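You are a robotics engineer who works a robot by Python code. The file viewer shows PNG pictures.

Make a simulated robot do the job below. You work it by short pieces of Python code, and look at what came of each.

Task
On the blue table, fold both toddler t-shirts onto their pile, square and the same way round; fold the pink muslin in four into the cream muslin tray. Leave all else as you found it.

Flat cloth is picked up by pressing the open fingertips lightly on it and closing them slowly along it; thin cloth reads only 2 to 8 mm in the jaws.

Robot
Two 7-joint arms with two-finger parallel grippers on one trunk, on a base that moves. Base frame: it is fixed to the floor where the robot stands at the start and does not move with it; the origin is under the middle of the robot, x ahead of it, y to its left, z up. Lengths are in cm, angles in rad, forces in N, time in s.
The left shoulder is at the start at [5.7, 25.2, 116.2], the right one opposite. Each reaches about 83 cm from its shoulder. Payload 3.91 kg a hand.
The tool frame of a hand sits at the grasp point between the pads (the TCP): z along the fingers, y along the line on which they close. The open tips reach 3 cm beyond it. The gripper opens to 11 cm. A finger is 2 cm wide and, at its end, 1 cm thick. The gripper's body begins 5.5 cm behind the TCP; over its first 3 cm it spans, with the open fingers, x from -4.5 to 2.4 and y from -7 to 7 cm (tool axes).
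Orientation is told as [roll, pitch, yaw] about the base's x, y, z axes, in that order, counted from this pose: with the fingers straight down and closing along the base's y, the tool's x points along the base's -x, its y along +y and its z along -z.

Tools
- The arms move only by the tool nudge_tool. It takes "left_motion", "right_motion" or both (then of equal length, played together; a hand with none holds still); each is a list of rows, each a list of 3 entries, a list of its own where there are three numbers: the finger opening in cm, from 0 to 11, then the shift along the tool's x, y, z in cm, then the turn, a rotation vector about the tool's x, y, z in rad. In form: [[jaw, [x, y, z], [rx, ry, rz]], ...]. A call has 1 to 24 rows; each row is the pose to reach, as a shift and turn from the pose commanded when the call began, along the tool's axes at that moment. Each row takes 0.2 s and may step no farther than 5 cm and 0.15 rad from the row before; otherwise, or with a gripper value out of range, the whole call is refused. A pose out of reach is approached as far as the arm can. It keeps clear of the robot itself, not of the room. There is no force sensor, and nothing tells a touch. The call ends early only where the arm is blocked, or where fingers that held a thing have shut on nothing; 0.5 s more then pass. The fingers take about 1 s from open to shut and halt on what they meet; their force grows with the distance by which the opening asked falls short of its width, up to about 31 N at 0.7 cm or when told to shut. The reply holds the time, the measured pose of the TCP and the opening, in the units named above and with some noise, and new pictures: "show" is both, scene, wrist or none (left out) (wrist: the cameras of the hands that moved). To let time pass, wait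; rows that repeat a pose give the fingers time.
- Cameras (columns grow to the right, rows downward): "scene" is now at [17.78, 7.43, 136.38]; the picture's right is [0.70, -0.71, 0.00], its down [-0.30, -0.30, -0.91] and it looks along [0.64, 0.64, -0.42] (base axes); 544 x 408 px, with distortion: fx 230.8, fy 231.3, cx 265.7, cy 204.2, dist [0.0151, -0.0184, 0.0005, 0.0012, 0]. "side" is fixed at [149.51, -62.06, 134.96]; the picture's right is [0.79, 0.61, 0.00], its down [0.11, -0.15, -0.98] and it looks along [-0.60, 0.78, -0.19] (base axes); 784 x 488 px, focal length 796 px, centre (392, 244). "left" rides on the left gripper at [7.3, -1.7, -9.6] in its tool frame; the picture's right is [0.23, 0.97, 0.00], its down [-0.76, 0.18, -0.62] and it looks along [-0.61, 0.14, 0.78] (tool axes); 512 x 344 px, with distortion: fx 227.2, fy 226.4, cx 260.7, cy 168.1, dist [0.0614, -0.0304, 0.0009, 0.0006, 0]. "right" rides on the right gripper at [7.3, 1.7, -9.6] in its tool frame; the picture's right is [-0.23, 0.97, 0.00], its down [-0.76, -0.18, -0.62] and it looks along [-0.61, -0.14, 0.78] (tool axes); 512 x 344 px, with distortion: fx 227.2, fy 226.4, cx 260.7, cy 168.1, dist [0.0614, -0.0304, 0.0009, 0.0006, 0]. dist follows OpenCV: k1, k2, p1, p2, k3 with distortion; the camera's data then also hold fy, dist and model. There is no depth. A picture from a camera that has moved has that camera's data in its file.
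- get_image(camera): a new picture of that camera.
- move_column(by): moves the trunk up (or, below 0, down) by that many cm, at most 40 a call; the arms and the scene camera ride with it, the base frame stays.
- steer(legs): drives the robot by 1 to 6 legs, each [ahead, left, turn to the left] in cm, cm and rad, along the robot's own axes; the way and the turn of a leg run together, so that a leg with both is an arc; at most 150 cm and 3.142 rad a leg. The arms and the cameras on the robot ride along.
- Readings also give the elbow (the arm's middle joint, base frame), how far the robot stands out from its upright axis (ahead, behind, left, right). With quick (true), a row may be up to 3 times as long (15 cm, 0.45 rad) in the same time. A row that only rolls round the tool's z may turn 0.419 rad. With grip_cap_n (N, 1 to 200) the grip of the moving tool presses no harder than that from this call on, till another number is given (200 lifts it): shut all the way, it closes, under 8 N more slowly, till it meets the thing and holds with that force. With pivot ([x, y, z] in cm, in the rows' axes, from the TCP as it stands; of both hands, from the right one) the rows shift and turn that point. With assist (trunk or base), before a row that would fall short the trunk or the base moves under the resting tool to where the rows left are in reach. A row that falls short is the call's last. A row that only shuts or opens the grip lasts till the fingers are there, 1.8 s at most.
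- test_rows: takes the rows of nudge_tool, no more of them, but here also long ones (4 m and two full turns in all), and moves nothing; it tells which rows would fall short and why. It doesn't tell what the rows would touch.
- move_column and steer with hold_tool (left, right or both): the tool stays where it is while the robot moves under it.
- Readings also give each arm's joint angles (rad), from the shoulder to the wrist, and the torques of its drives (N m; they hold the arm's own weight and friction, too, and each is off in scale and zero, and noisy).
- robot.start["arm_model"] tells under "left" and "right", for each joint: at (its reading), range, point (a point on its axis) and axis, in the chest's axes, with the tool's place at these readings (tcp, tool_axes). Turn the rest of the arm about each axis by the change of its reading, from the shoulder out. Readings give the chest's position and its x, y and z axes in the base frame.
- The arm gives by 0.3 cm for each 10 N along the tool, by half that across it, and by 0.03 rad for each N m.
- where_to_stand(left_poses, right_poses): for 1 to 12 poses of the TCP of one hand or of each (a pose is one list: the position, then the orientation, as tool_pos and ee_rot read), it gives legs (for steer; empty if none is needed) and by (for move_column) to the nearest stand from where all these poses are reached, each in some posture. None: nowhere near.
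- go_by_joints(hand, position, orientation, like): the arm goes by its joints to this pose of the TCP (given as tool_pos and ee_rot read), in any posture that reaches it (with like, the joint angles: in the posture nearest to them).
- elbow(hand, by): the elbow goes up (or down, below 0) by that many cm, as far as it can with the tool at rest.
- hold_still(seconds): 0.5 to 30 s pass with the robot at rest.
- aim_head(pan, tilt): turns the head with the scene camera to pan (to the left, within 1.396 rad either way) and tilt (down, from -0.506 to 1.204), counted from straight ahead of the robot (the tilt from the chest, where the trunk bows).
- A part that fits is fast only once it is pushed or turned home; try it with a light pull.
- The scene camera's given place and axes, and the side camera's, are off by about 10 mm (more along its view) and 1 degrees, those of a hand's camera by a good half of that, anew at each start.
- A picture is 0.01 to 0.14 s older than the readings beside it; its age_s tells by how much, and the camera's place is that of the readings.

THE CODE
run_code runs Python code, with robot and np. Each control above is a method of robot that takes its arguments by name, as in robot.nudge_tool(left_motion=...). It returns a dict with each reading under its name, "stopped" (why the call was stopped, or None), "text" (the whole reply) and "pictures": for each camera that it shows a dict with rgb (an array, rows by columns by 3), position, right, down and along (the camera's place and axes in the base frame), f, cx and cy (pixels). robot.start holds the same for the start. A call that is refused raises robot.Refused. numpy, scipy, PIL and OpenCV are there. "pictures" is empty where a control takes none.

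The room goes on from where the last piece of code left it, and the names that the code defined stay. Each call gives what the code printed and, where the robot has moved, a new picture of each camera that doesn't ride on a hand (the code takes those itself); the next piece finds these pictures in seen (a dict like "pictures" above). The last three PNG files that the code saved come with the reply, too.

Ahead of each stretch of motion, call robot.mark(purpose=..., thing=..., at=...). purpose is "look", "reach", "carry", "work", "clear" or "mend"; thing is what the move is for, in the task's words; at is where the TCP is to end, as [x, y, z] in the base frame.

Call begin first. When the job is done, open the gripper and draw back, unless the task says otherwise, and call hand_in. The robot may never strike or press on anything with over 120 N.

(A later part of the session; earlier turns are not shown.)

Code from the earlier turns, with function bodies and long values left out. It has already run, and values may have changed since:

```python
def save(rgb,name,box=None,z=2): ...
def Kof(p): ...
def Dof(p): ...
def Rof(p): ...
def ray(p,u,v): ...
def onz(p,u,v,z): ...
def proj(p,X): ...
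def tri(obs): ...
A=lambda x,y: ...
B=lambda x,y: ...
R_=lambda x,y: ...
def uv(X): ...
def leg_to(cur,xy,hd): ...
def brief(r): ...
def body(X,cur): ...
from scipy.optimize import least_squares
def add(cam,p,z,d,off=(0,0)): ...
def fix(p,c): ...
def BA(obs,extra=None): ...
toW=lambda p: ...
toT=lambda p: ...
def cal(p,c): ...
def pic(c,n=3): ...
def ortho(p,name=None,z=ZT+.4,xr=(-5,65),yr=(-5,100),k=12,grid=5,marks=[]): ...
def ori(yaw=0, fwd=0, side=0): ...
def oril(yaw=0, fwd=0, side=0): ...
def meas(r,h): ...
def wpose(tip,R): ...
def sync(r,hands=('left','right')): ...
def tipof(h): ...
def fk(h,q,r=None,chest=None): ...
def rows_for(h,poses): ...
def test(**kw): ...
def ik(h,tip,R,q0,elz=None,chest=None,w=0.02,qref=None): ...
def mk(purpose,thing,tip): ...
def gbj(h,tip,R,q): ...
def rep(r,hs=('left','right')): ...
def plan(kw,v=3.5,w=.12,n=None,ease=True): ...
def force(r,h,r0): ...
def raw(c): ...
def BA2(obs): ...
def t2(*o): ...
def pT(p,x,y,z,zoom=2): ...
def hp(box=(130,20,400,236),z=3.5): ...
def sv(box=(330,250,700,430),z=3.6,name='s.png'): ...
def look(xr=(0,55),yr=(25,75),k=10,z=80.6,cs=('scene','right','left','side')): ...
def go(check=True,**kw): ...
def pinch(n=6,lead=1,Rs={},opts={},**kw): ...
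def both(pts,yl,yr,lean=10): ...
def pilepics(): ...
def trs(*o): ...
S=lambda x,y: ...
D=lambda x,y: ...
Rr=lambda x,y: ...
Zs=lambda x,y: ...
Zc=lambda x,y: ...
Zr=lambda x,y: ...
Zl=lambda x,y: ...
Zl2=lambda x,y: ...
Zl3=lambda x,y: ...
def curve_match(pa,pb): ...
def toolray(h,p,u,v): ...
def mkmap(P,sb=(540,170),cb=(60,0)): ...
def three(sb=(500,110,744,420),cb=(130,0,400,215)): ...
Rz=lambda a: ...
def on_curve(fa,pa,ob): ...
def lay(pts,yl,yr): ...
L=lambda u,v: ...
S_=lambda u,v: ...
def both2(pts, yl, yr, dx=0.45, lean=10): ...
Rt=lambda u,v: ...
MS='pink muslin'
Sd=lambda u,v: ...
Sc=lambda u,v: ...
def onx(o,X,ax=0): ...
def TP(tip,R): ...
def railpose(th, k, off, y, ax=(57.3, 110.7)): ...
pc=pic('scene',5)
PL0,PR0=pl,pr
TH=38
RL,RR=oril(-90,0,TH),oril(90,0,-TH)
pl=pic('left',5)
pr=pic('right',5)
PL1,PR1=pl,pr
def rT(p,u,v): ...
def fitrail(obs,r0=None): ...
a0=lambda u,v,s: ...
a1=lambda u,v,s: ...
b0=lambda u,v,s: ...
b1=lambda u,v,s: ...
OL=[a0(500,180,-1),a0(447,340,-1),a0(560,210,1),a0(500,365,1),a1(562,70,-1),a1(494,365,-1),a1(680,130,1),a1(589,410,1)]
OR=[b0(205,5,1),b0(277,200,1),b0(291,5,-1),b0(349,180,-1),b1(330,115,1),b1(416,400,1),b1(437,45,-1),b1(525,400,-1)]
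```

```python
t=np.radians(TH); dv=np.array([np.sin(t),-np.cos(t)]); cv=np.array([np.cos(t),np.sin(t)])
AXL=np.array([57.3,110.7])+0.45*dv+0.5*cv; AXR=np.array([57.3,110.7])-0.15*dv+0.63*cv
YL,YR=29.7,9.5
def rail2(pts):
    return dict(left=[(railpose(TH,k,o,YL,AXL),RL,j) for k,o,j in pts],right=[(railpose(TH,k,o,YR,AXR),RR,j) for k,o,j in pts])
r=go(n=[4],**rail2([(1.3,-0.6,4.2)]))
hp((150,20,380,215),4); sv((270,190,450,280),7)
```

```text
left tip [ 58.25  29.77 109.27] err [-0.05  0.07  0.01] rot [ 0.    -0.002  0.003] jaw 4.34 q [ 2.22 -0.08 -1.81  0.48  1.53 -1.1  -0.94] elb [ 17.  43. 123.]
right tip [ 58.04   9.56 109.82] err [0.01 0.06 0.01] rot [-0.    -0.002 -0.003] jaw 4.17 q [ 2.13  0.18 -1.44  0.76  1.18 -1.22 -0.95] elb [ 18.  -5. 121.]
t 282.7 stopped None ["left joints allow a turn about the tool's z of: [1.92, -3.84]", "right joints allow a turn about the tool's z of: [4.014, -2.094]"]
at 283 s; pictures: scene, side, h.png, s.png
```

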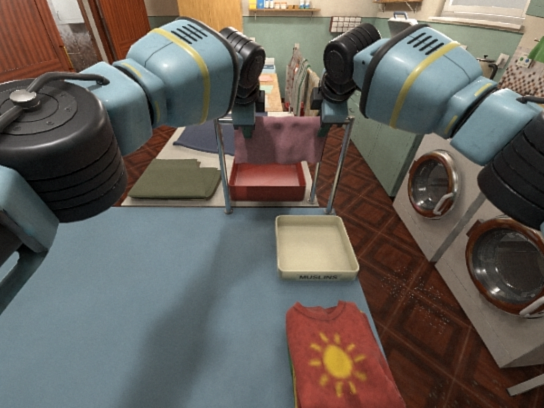

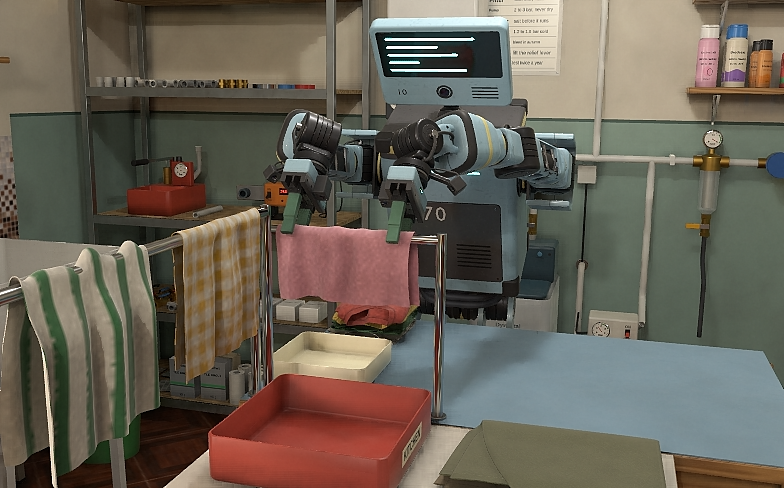

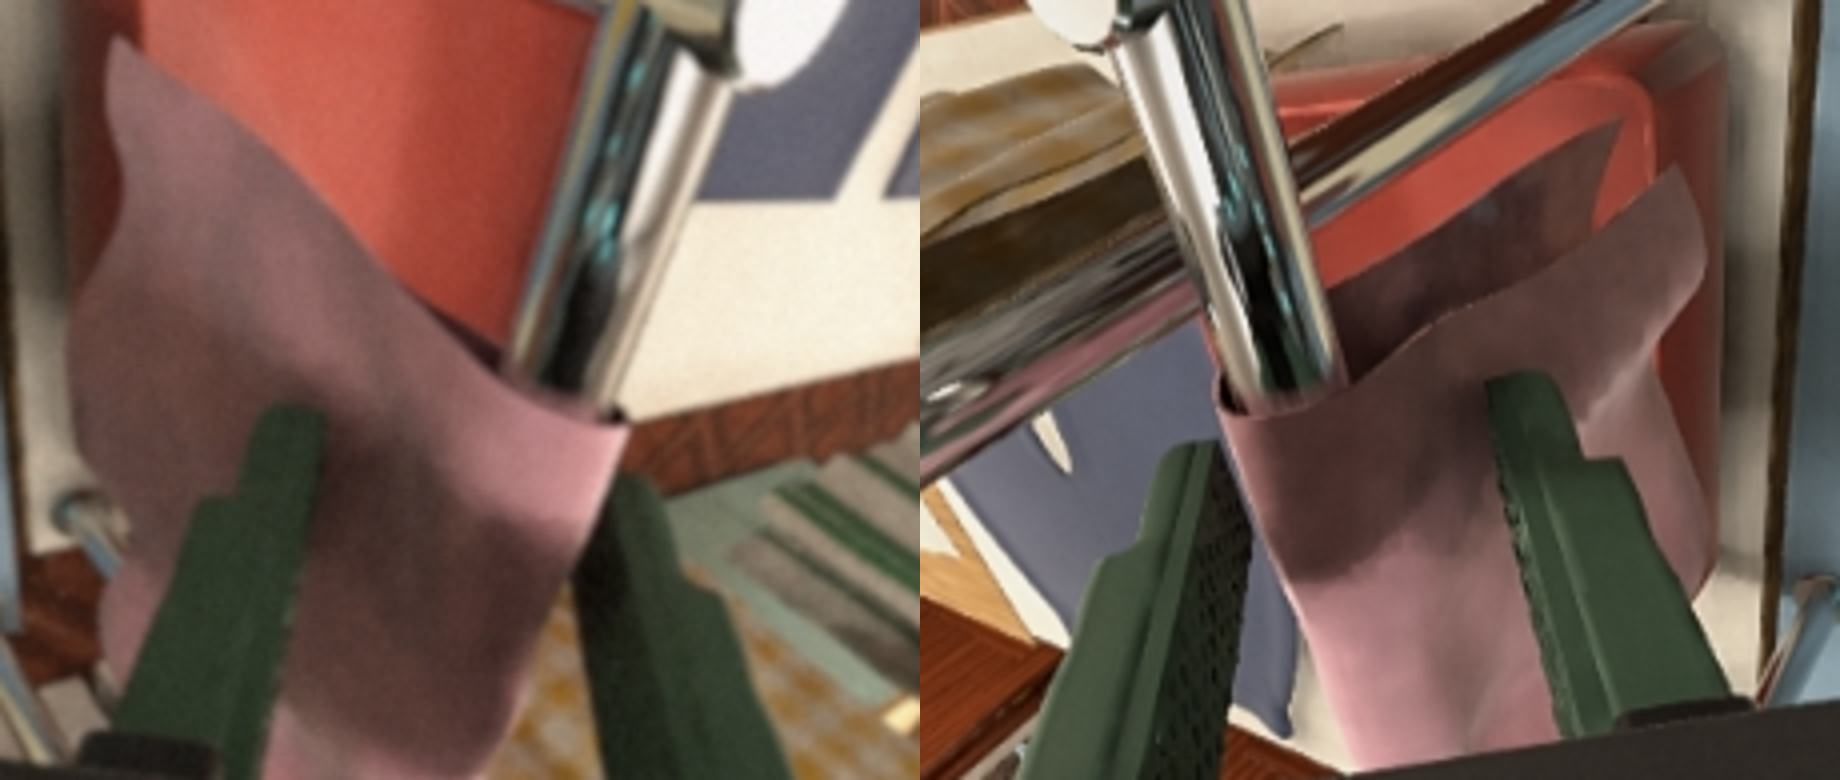

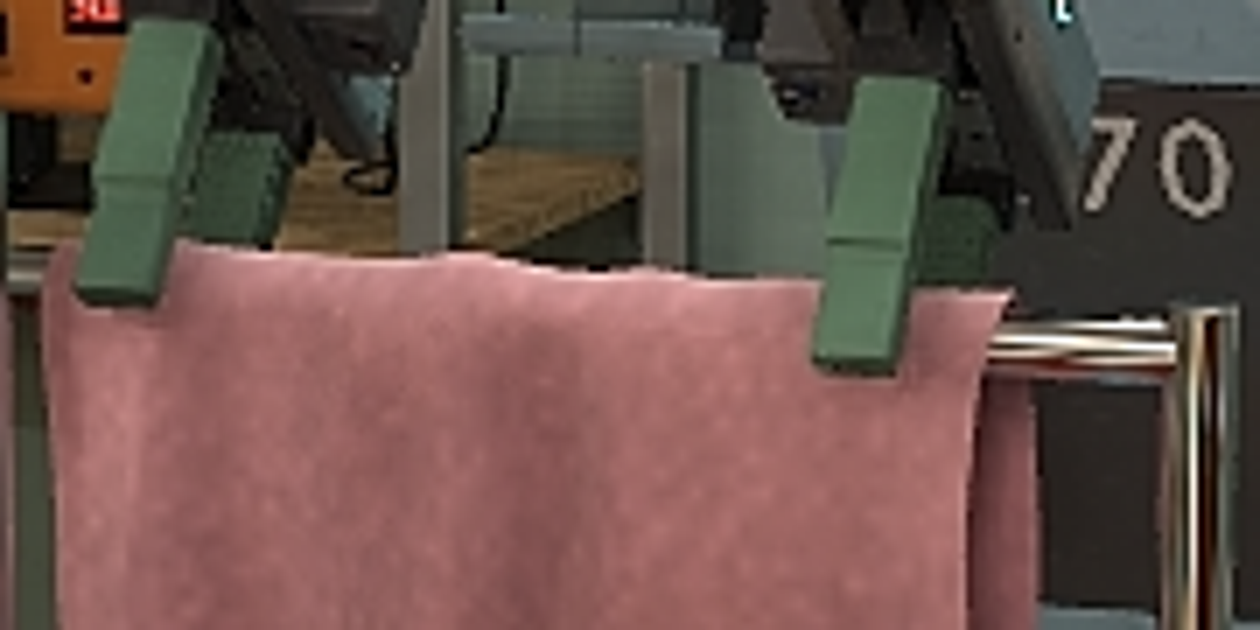

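```python
PL2,PR2=pic('left',5),pic('right',5)
a2=lambda u,v,s:(PL2,150+u/4,20+v/4,s); b2=lambda u,v,s:(PR2,150+(u-920)/4,20+v/4,s)
OL2=OL+[a2(598,15,-1),a2(500,360,-1),a2(732,90,1),a2(611,405,1)]
OR2=OR+[b2(1110,50,1),b2(1232,395,1),b2(1243,10,-1),b2(1349,375,-1)]
for O,AX in ((OL2,AXL),(OR2,AXR)):
    for r0 in (None,0.75,0.8):
        x,res=fitrail(O,r0); print(x,'k',round((x[:2]-AX)@dv,2),'off',round((x[:2]-AX)@cv,2),np.abs(res).max())
for O,AX in ((OL2[-4:],AXL),(OR2[-4:],AXR)):
    for r0 in (0.75,0.8):
        x,res=fitrail(O,r0); print('last only',x,'k',round((x[:2]-AX)@dv,2),'off',round((x[:2]-AX)@cv,2))
```

```text
[ 58.05 110.72   0.8 ] k -0.0 off 0.1 0.13
[ 57.67 111.04   0.75] k -0.49 off 0.0 0.12
[ 58.07 110.71   0.75] k 0.02 off 0.11 0.13
[ 57.8  111.16   0.79] k 0.1 off 0.05 0.06
[ 57.5  111.42   0.75] k -0.29 off -0.03 0.07
[ 57.88 111.08   0.75] k 0.21 off 0.06 0.07
last only [ 57.39 111.35   0.75] k -0.91 off -0.03
last only [ 57.95 110.89   0.75] k -0.2 off 0.13
last only [ 57.43 111.48   0.75] k -0.38 off -0.05
last only [ 57.99 110.97   0.75] k 0.36 off 0.08
at 283 s; pictures: none, as the robot has not moved
```

```python
AXL=AXL-0.35*dv+0.04*cv; AXR=AXR+0.03*cv
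r=go(n=[1,3],opts={'grip_cap_n':8},**rail2([(1.3,-0.6,3.7),(1.3,-0.6,0)]))
for h,AX,Y in (('left',AXL,YL),('right',AXR,YR)):
    tp=meas(r,h)[0] if isinstance(meas(r,h),tuple) else None
    print(h,meas(r,h))
hp((150,20,380,215),4)
```

```text
left tip [ 58.43  29.76 109.81] err [0.32 0.06 0.25] rot [-0.005 -0.014  0.001] jaw 2.16 q [ 2.23 -0.07 -1.81  0.5   1.52 -1.09 -0.93] elb [ 17.  44. 123.]
right tip [ 58.44   9.51 110.08] err [0.39 0.01 0.25] rot [-0.001 -0.013  0.005] jaw 1.96 q [ 2.13  0.17 -1.44  0.74  1.18 -1.21 -0.97] elb [ 18.  -4. 121.]
t 285.4 stopped None ["left joints allow a turn about the tool's z of: [2.094, -3.84]", "right joints allow a turn about the tool's z of: [4.014, -2.094]"]
left (array([ 56.555,  29.766, 112.15 ]), array([[-0.001,  0.779,  0.626],
       [ 1.   ,  0.004, -0.003],
       [-0.005,  0.626, -0.779]]))
right (array([ 56.568,   9.506, 112.42 ]), array([[ 0.005, -0.78 ,  0.626],
       [-1.   , -0.004,  0.002],
       [ 0.001, -0.626, -0.78 ]]))
at 285 s; pictures: scene, side, h.png
```

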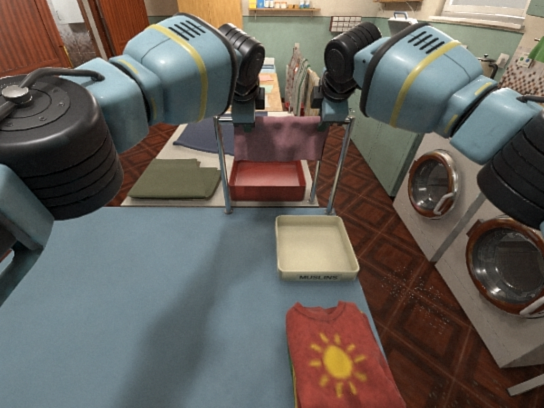

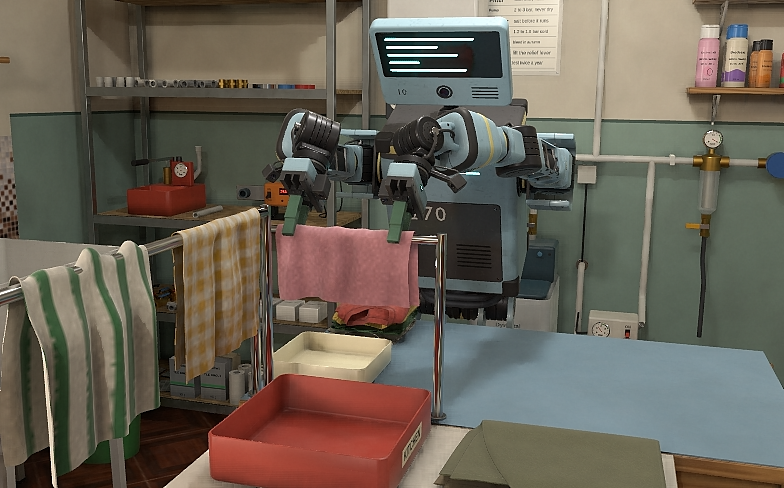

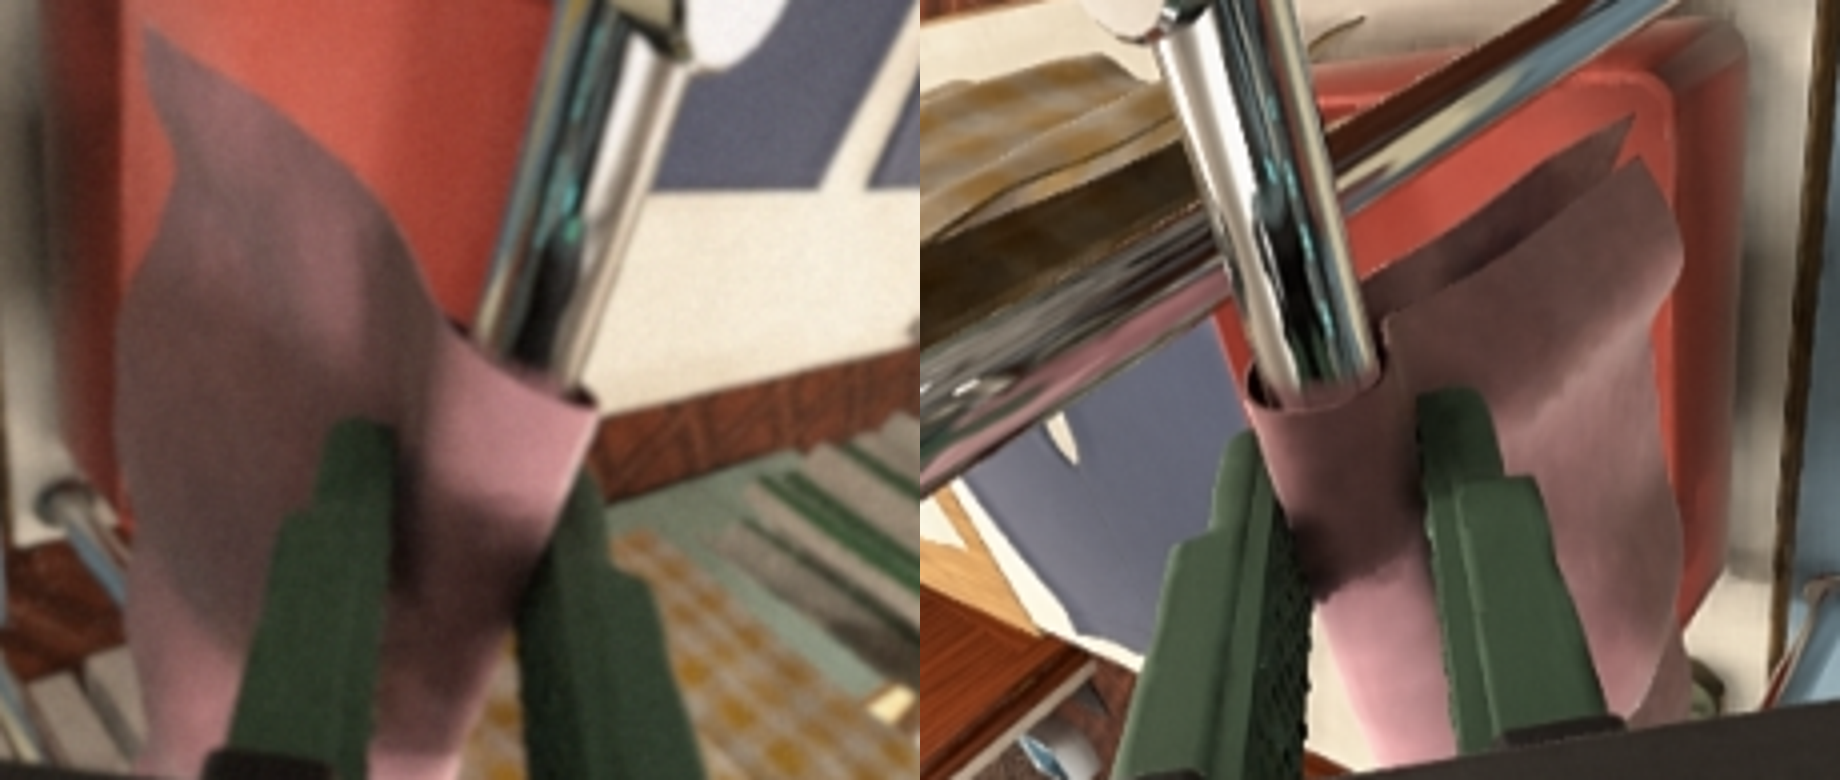

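```python
mk('work',MS,railpose(TH,-2,0,YL,AXL))
r=go(n=[4,2],ease=False,**rail2([(0.4,-0.75,0),(0.3,0,0)]))
hp((150,20,380,215),4); sv((260,190,460,320),6)
```

```text
left tip [ 57.92  29.67 110.77] err [-0.06 -0.03  0.05] rot [-0.     0.     0.003] jaw 1.79 q [ 2.24 -0.09 -1.83  0.47  1.57 -1.11 -0.96] elb [ 17.  43. 124.]
right tip [ 57.88   9.48 110.94] err [-0.03 -0.02 -0.05] rot [-0.003 -0.002  0.004] jaw 1.79 q [ 2.14  0.17 -1.43  0.75  1.18 -1.23 -0.97] elb [ 18.  -4. 122.]
t 287.2 stopped None ["left joints allow a turn about the tool's z of: [1.92, -3.84]", "right joints allow a turn about the tool's z of: [4.014, -1.92]"]
at 288 s; pictures: scene, side, h.png, s.png
```

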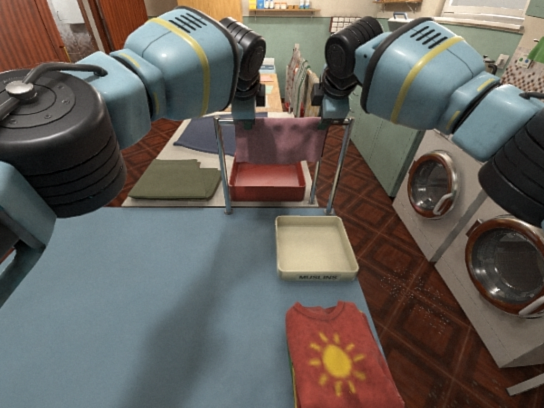

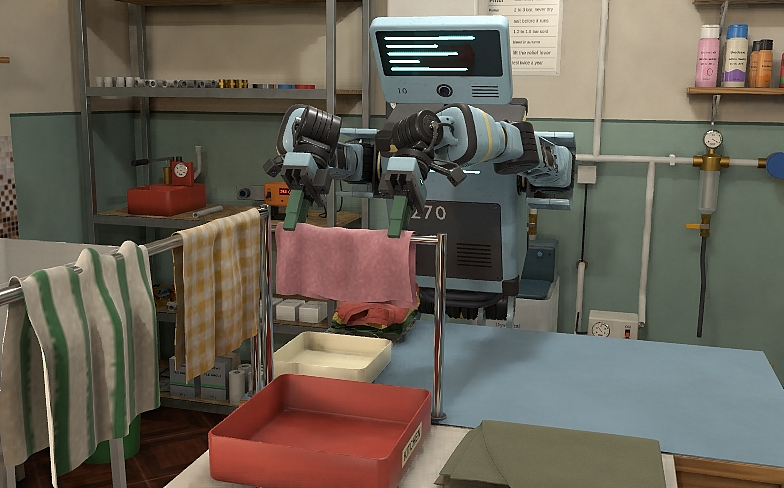

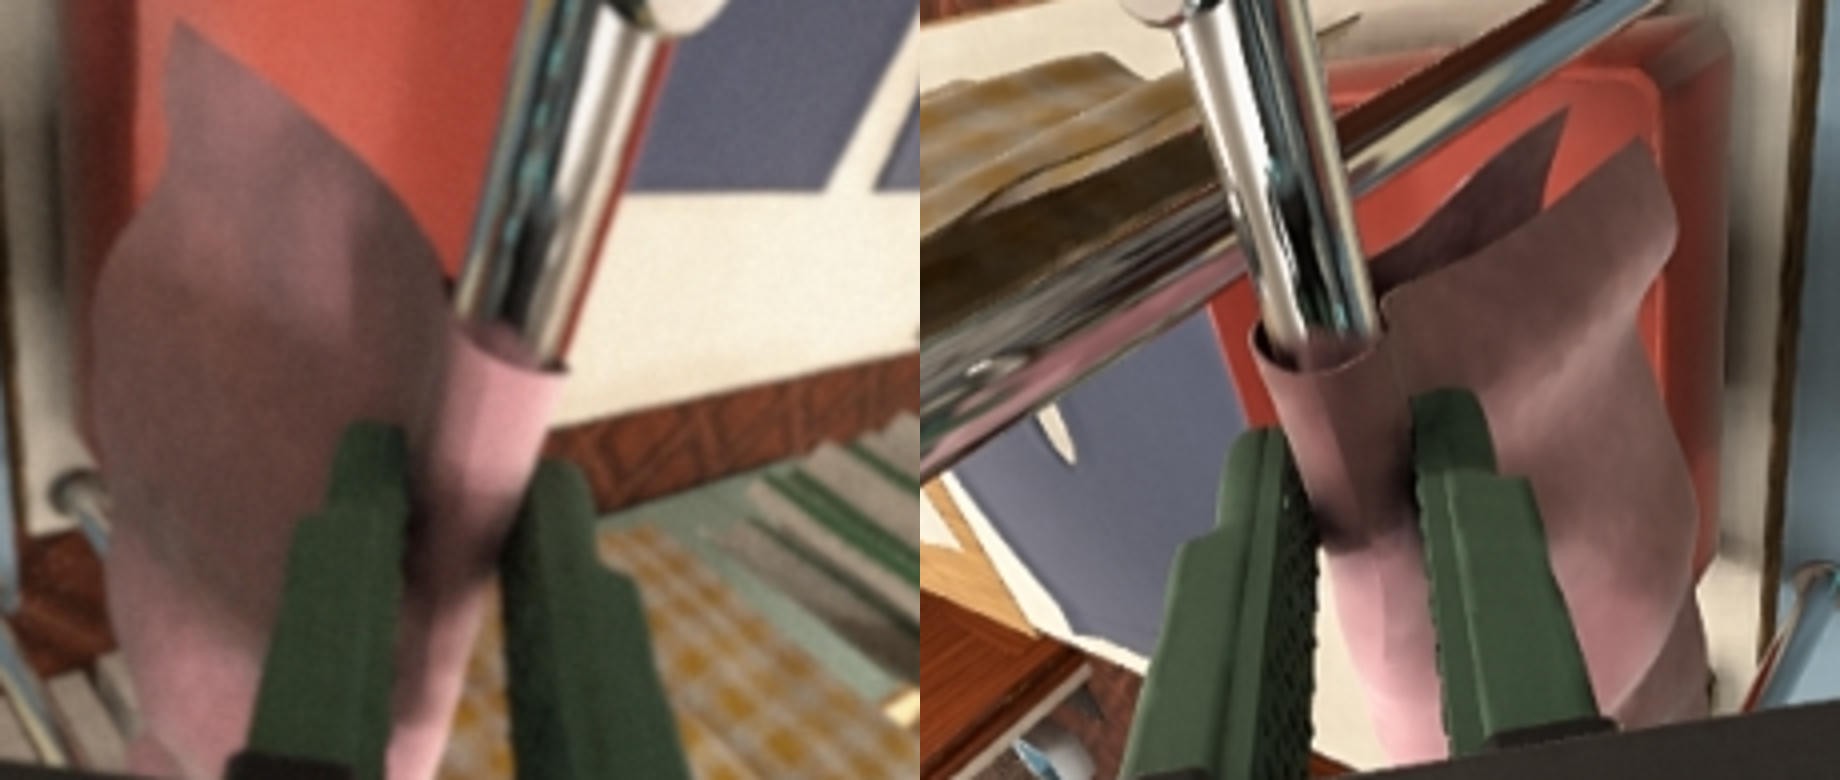

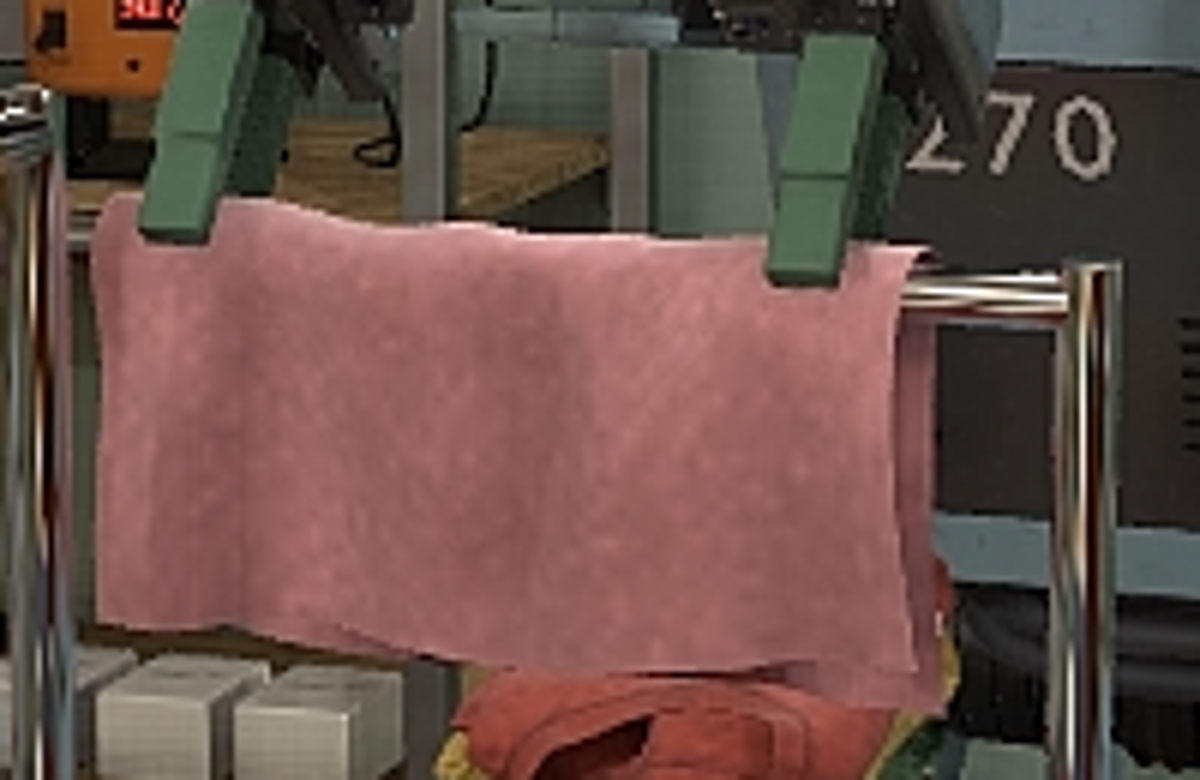

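```python
r=go(n=[9],ease=False,**rail2([(-1.4,0,0)]))
hp((150,20,380,215),4); sv((260,190,460,320),6)
```

```text
left tip [ 56.85  29.73 112.14] err [-0.08  0.03  0.09] rot [-0.002 -0.005 -0.002] jaw 0.2 q [ 2.29 -0.02 -1.83  0.62  1.55 -1.12 -0.88] elb [ 17.  45. 125.]
right tip [ 56.84   9.53 112.38] err [-0.02  0.03  0.05] rot [-0.     0.     0.002] jaw 0.31 q [ 2.15  0.2  -1.42  0.81  1.18 -1.27 -0.94] elb [ 17.  -5. 122.]
t 290.2 stopped None ["left joints allow a turn about the tool's z of: [2.094, -3.84]", "right joints allow a turn about the tool's z of: [4.014, -2.094]"]
at 291 s; pictures: scene, side, h.png, s.png
```

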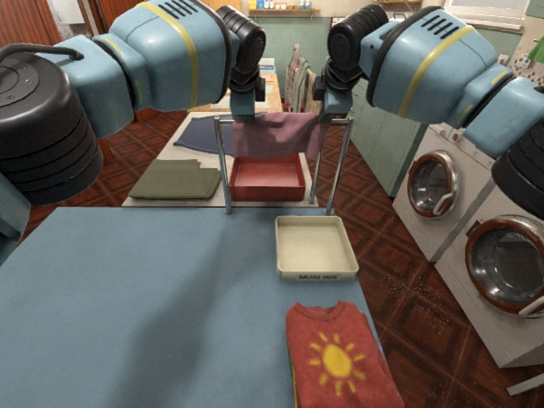

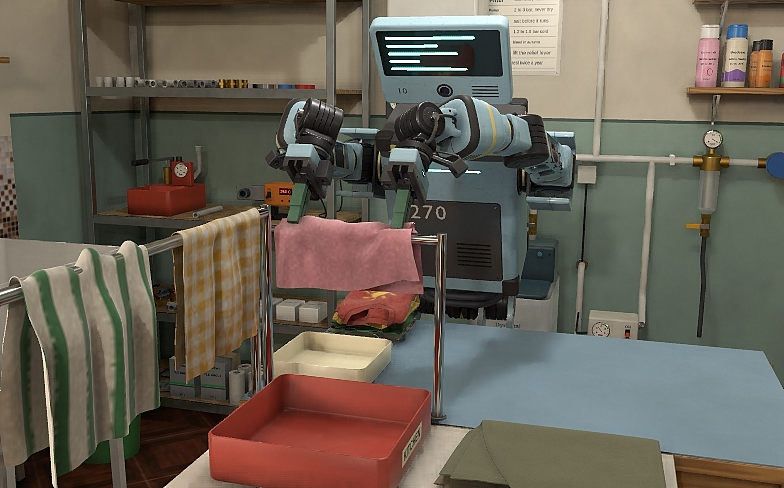

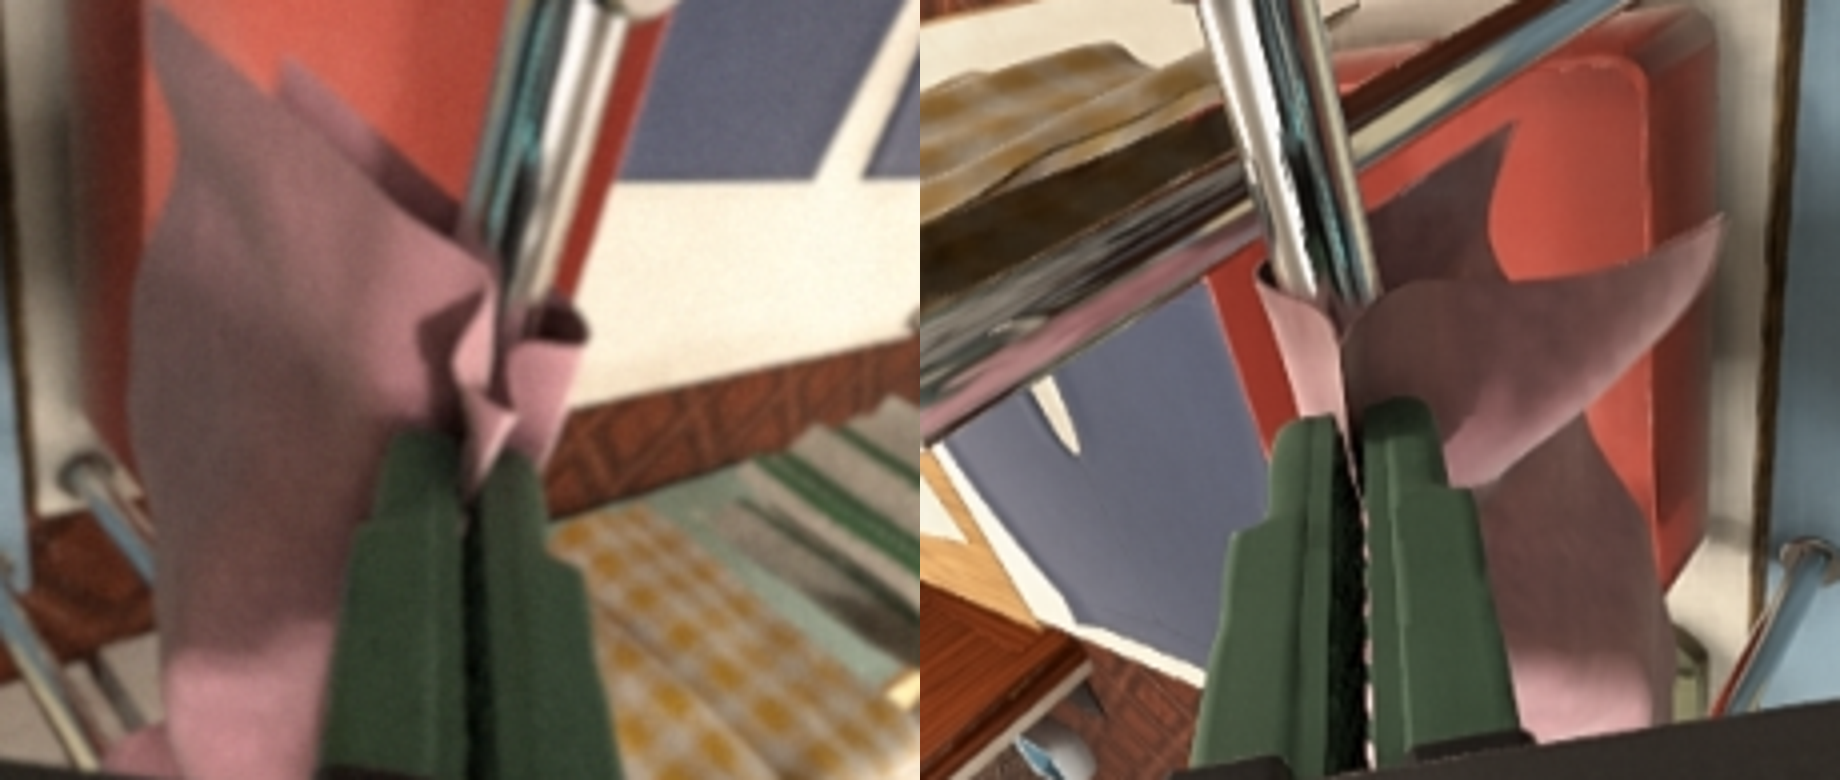

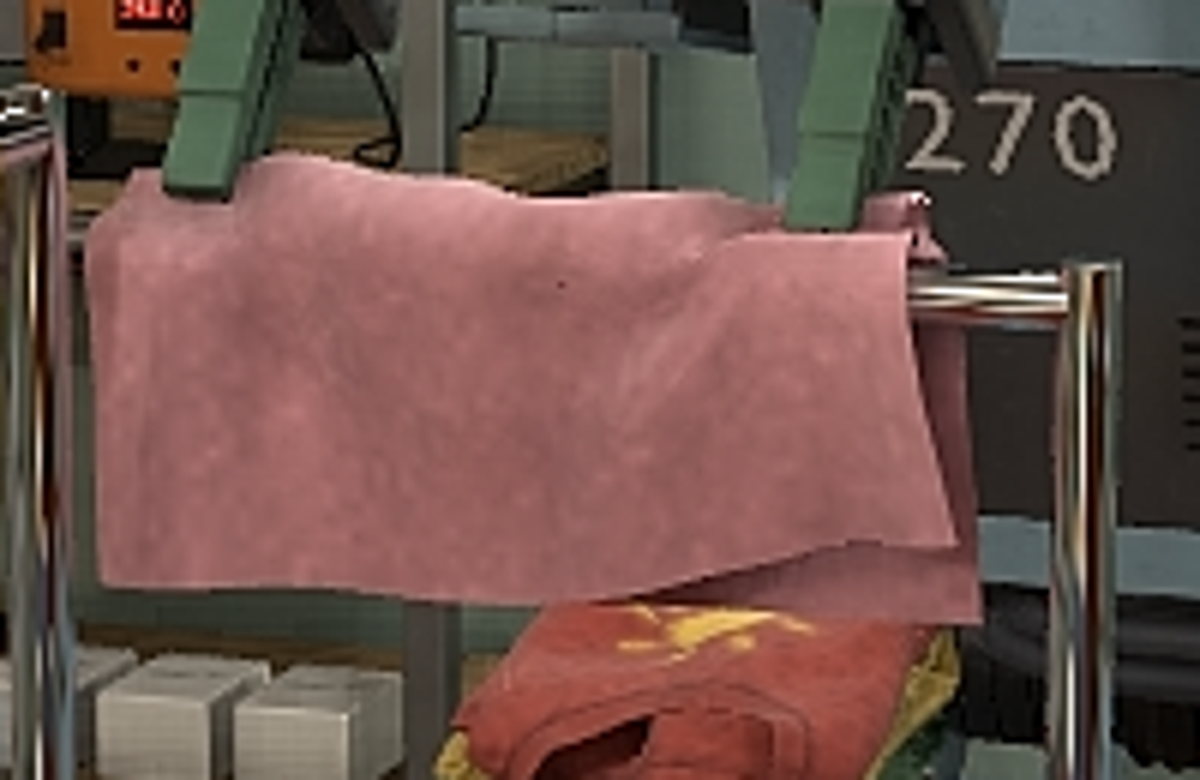

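```python
def mus(pts):
    # (x,z,tilt,jaw,yshift)
    return dict(left=[((p[0],YL+0.1+p[4],p[1]),oril(-90,0,p[2]),p[3]) for p in pts],right=[((p[0],YR-0.1+p[4],p[1]),oril(90,0,-p[2]),p[3]) for p in pts])
mk('carry',MS,(24.5,53.5,82))
pts=[(55.3,116.5,38,0,0),(51.5,120,36,0,0),(45,119,32,0,2),(38,108,26,0,15),(35,95.5,20,0,23.5)]
go(dry=True,**mus(pts))
r=go(n=[4,3,3,6,6],opts={'grip_cap_n':200},**mus(pts))
sv((400,250,620,420),5.5)
pc=pic('scene'); save(pc['rgb'],'c.png',(70,130,290,300),5.5)
hp((130,0,400,236),3.4)
```

```text
16 rows: every row is in reach
left tip [35.1  53.29 95.49] err [ 0.1  -0.01 -0.01] rot [ 0.    -0.004  0.   ] jaw 0.2 q [ 2.36  0.94 -2.06  1.87  1.43 -1.12 -0.61] elb [  6.  74. 123.]
right tip [34.96 32.83 95.58] err [-0.04 -0.07  0.08] rot [0.002 0.    0.002] jaw 0.22 q [ 1.99 -0.07 -1.58  1.29  1.23 -1.49 -0.21] elb [ 18.   3. 116.]
t 296.5 stopped None ["left joints allow a turn about the tool's z of: [2.269, -3.665]", "right joints allow a turn about the tool's z of: [3.665, -2.793]"]
at 297 s; pictures: scene, side, s.png, c.png, h.png
```

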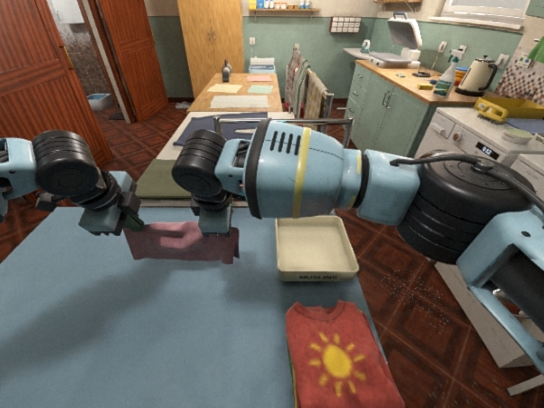

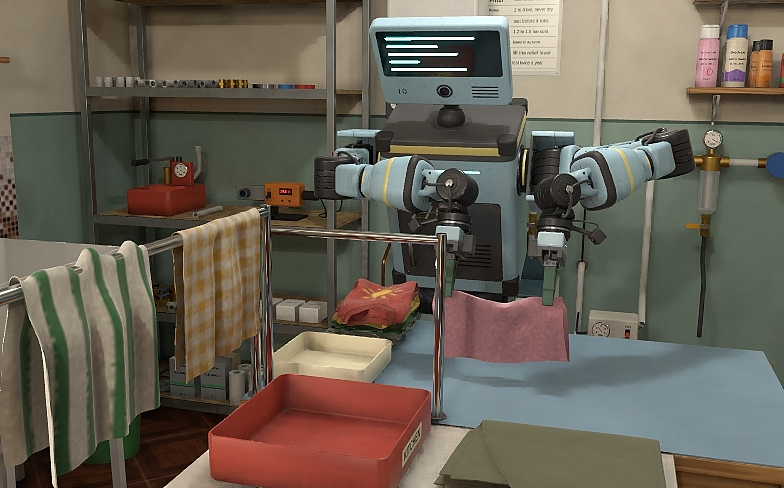

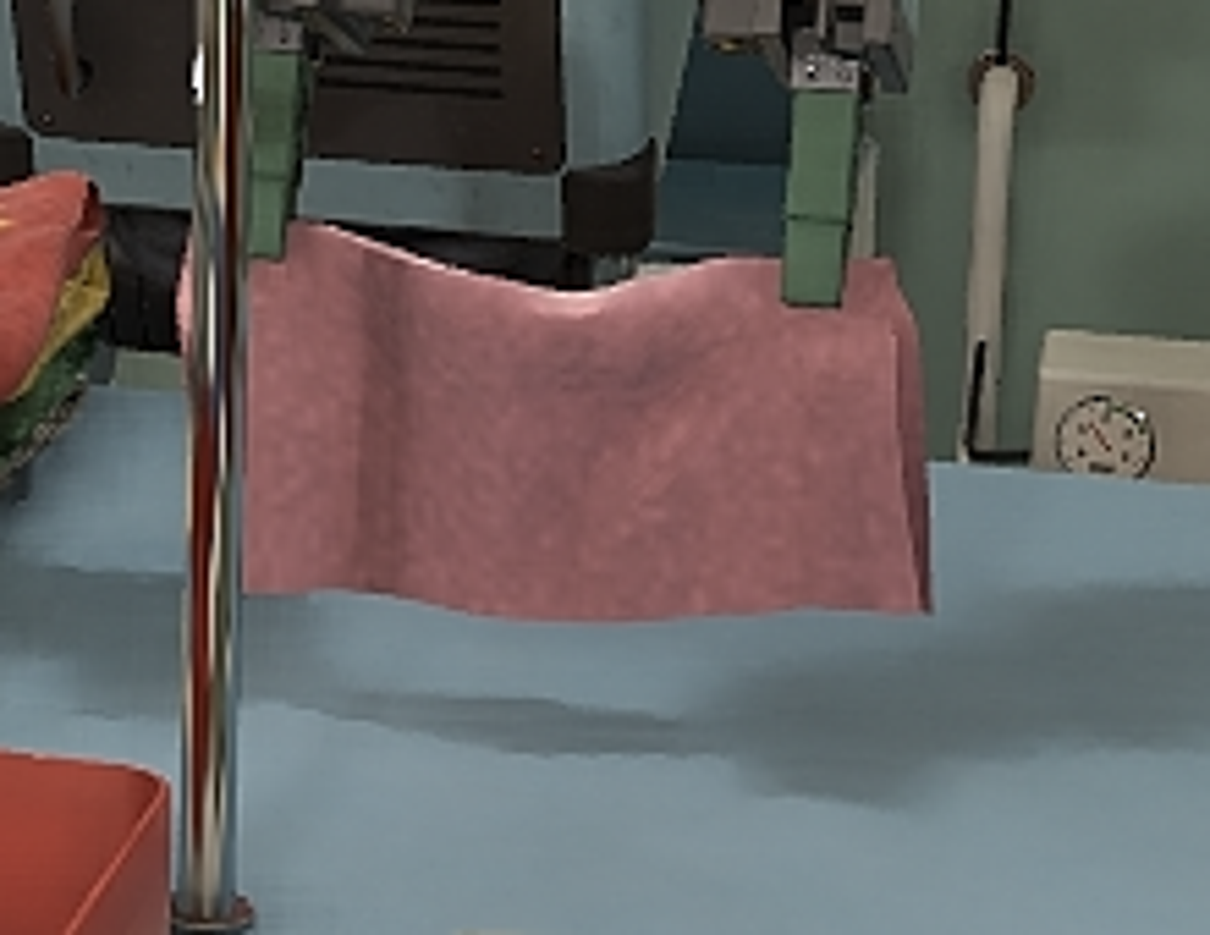

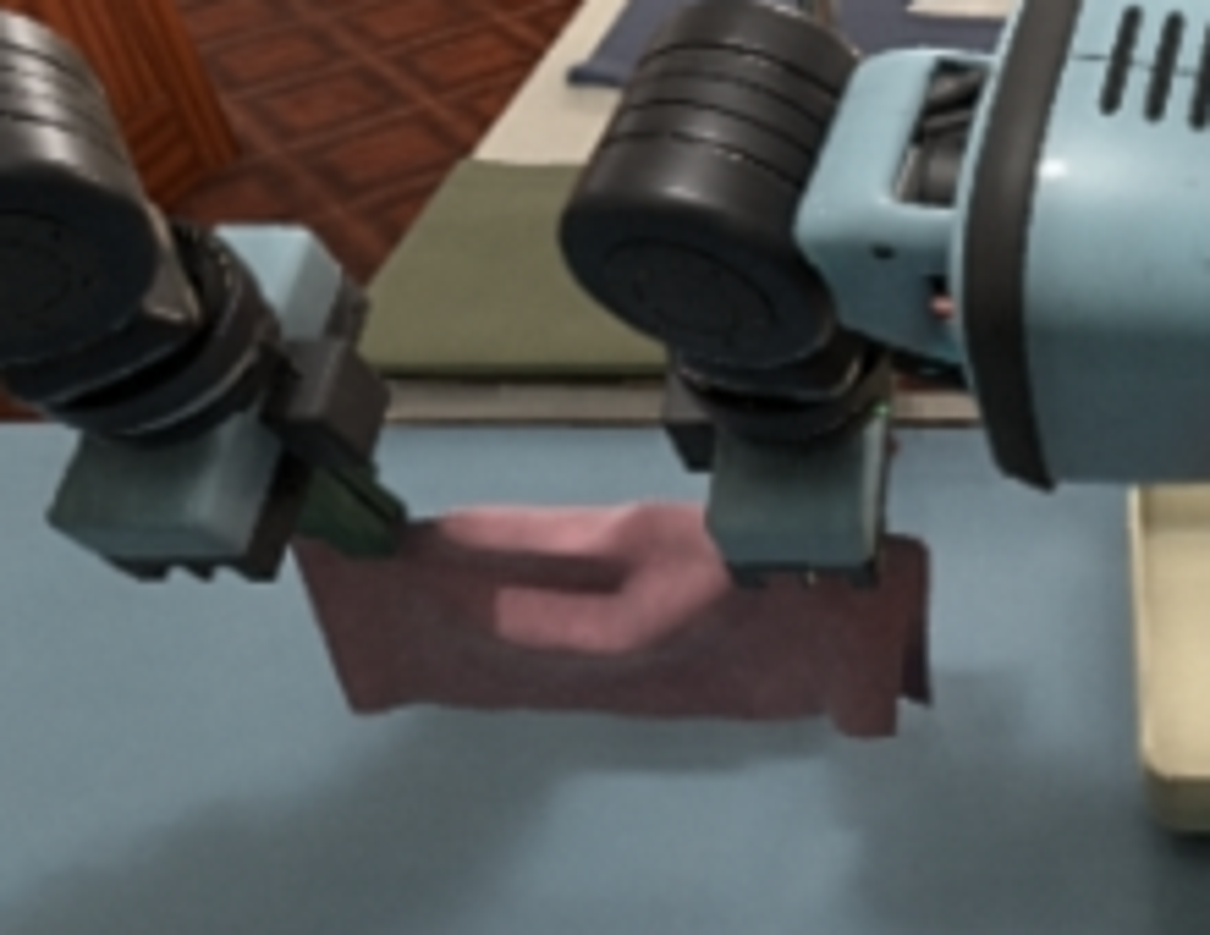

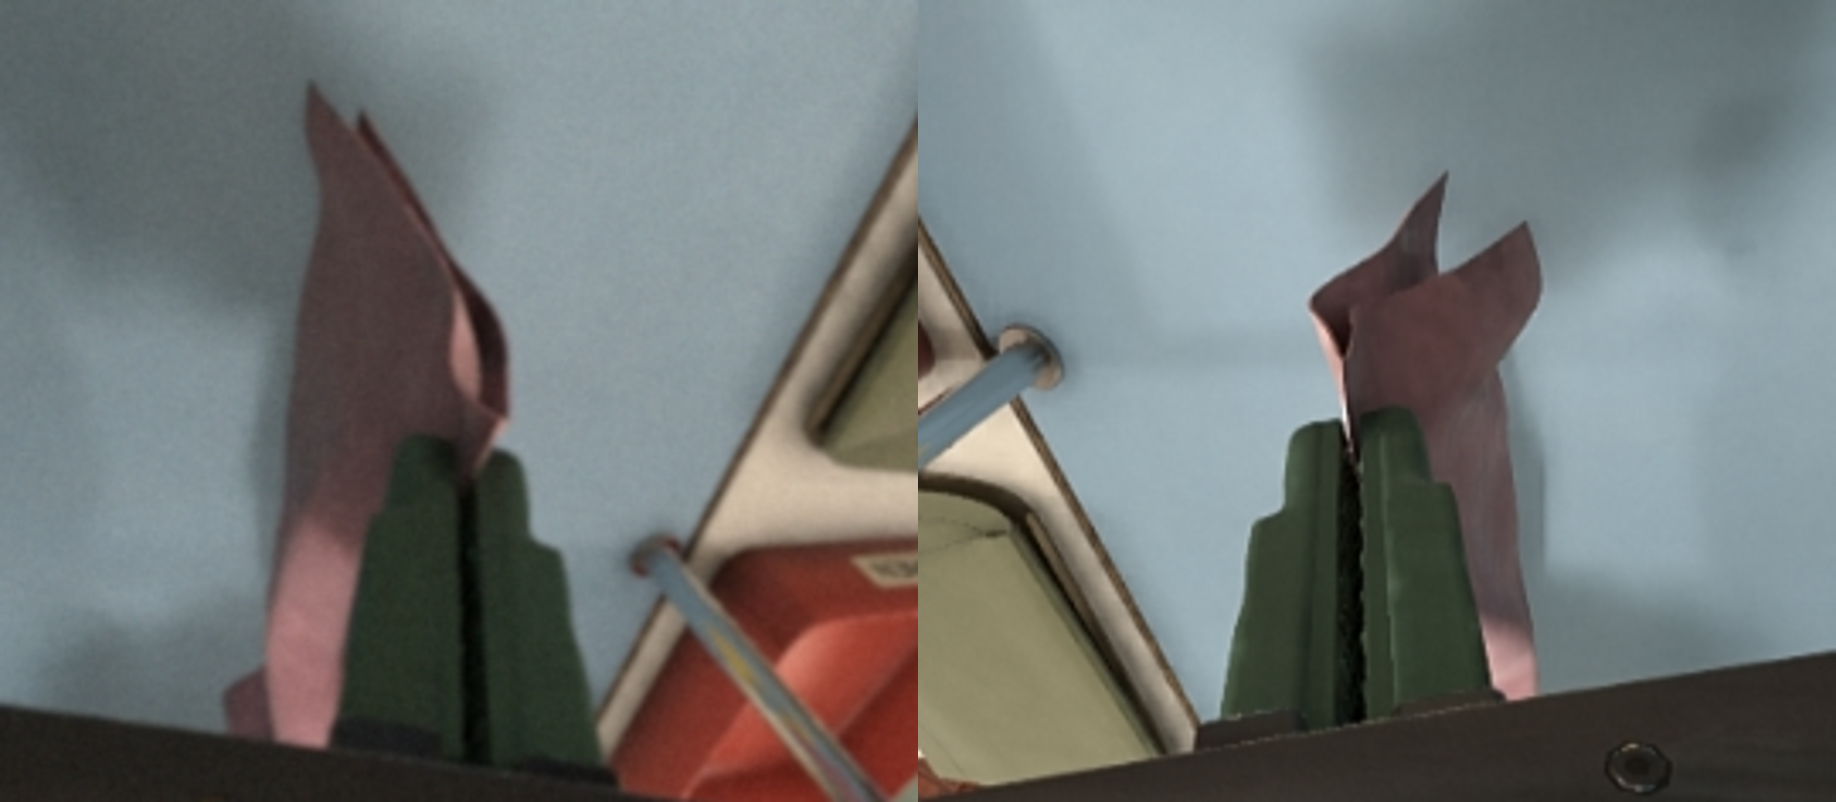

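```python
def mus(pts):
    # (x,z,tilt,jaw,spread)
    return dict(left=[((p[0]+0.3,53.3+p[4]/2,p[1]),oril(-90,0,p[2]),p[3]) for p in pts],right=[((p[0],32.9-p[4]/2,p[1]),oril(90,0,-p[2]),p[3]) for p in pts])
pts=[(34.8,91.6,24,0,0.5),(33.4,89.4,28,0,0.6),(30.2,87.3,33,0,0.6),(26.8,84.4,39,0,0.6),(24.5,81.9,43,0,0.6)]
r=go(n=[2,2,2,3,3],**mus(pts))
sv((400,300,620,420),5.5); look((10,50),(22,64),15,80.4)
```

```text
left tip [24.87 53.61 81.96] err [0.07 0.01 0.06] rot [0.002 0.001 0.   ] jaw 0.2 q [ 1.9   1.18 -2.17  2.32  0.18 -1.05  0.13] elb [ -0.  79. 113.]
right tip [24.47 32.6  81.98] err [-0.03 -0.    0.08] rot [ 0.    -0.001  0.004] jaw 0.22 q [ 1.81 -0.11 -1.97  1.74  0.61 -1.56  0.48] elb [ 17.   5. 109.]
t 299.4 stopped None ["left joints allow a turn about the tool's z of: [3.316, -3.142]", "right joints allow a turn about the tool's z of: [3.491, -1.222]"]
at 299 s; pictures: scene, side, s.png, t.png
```

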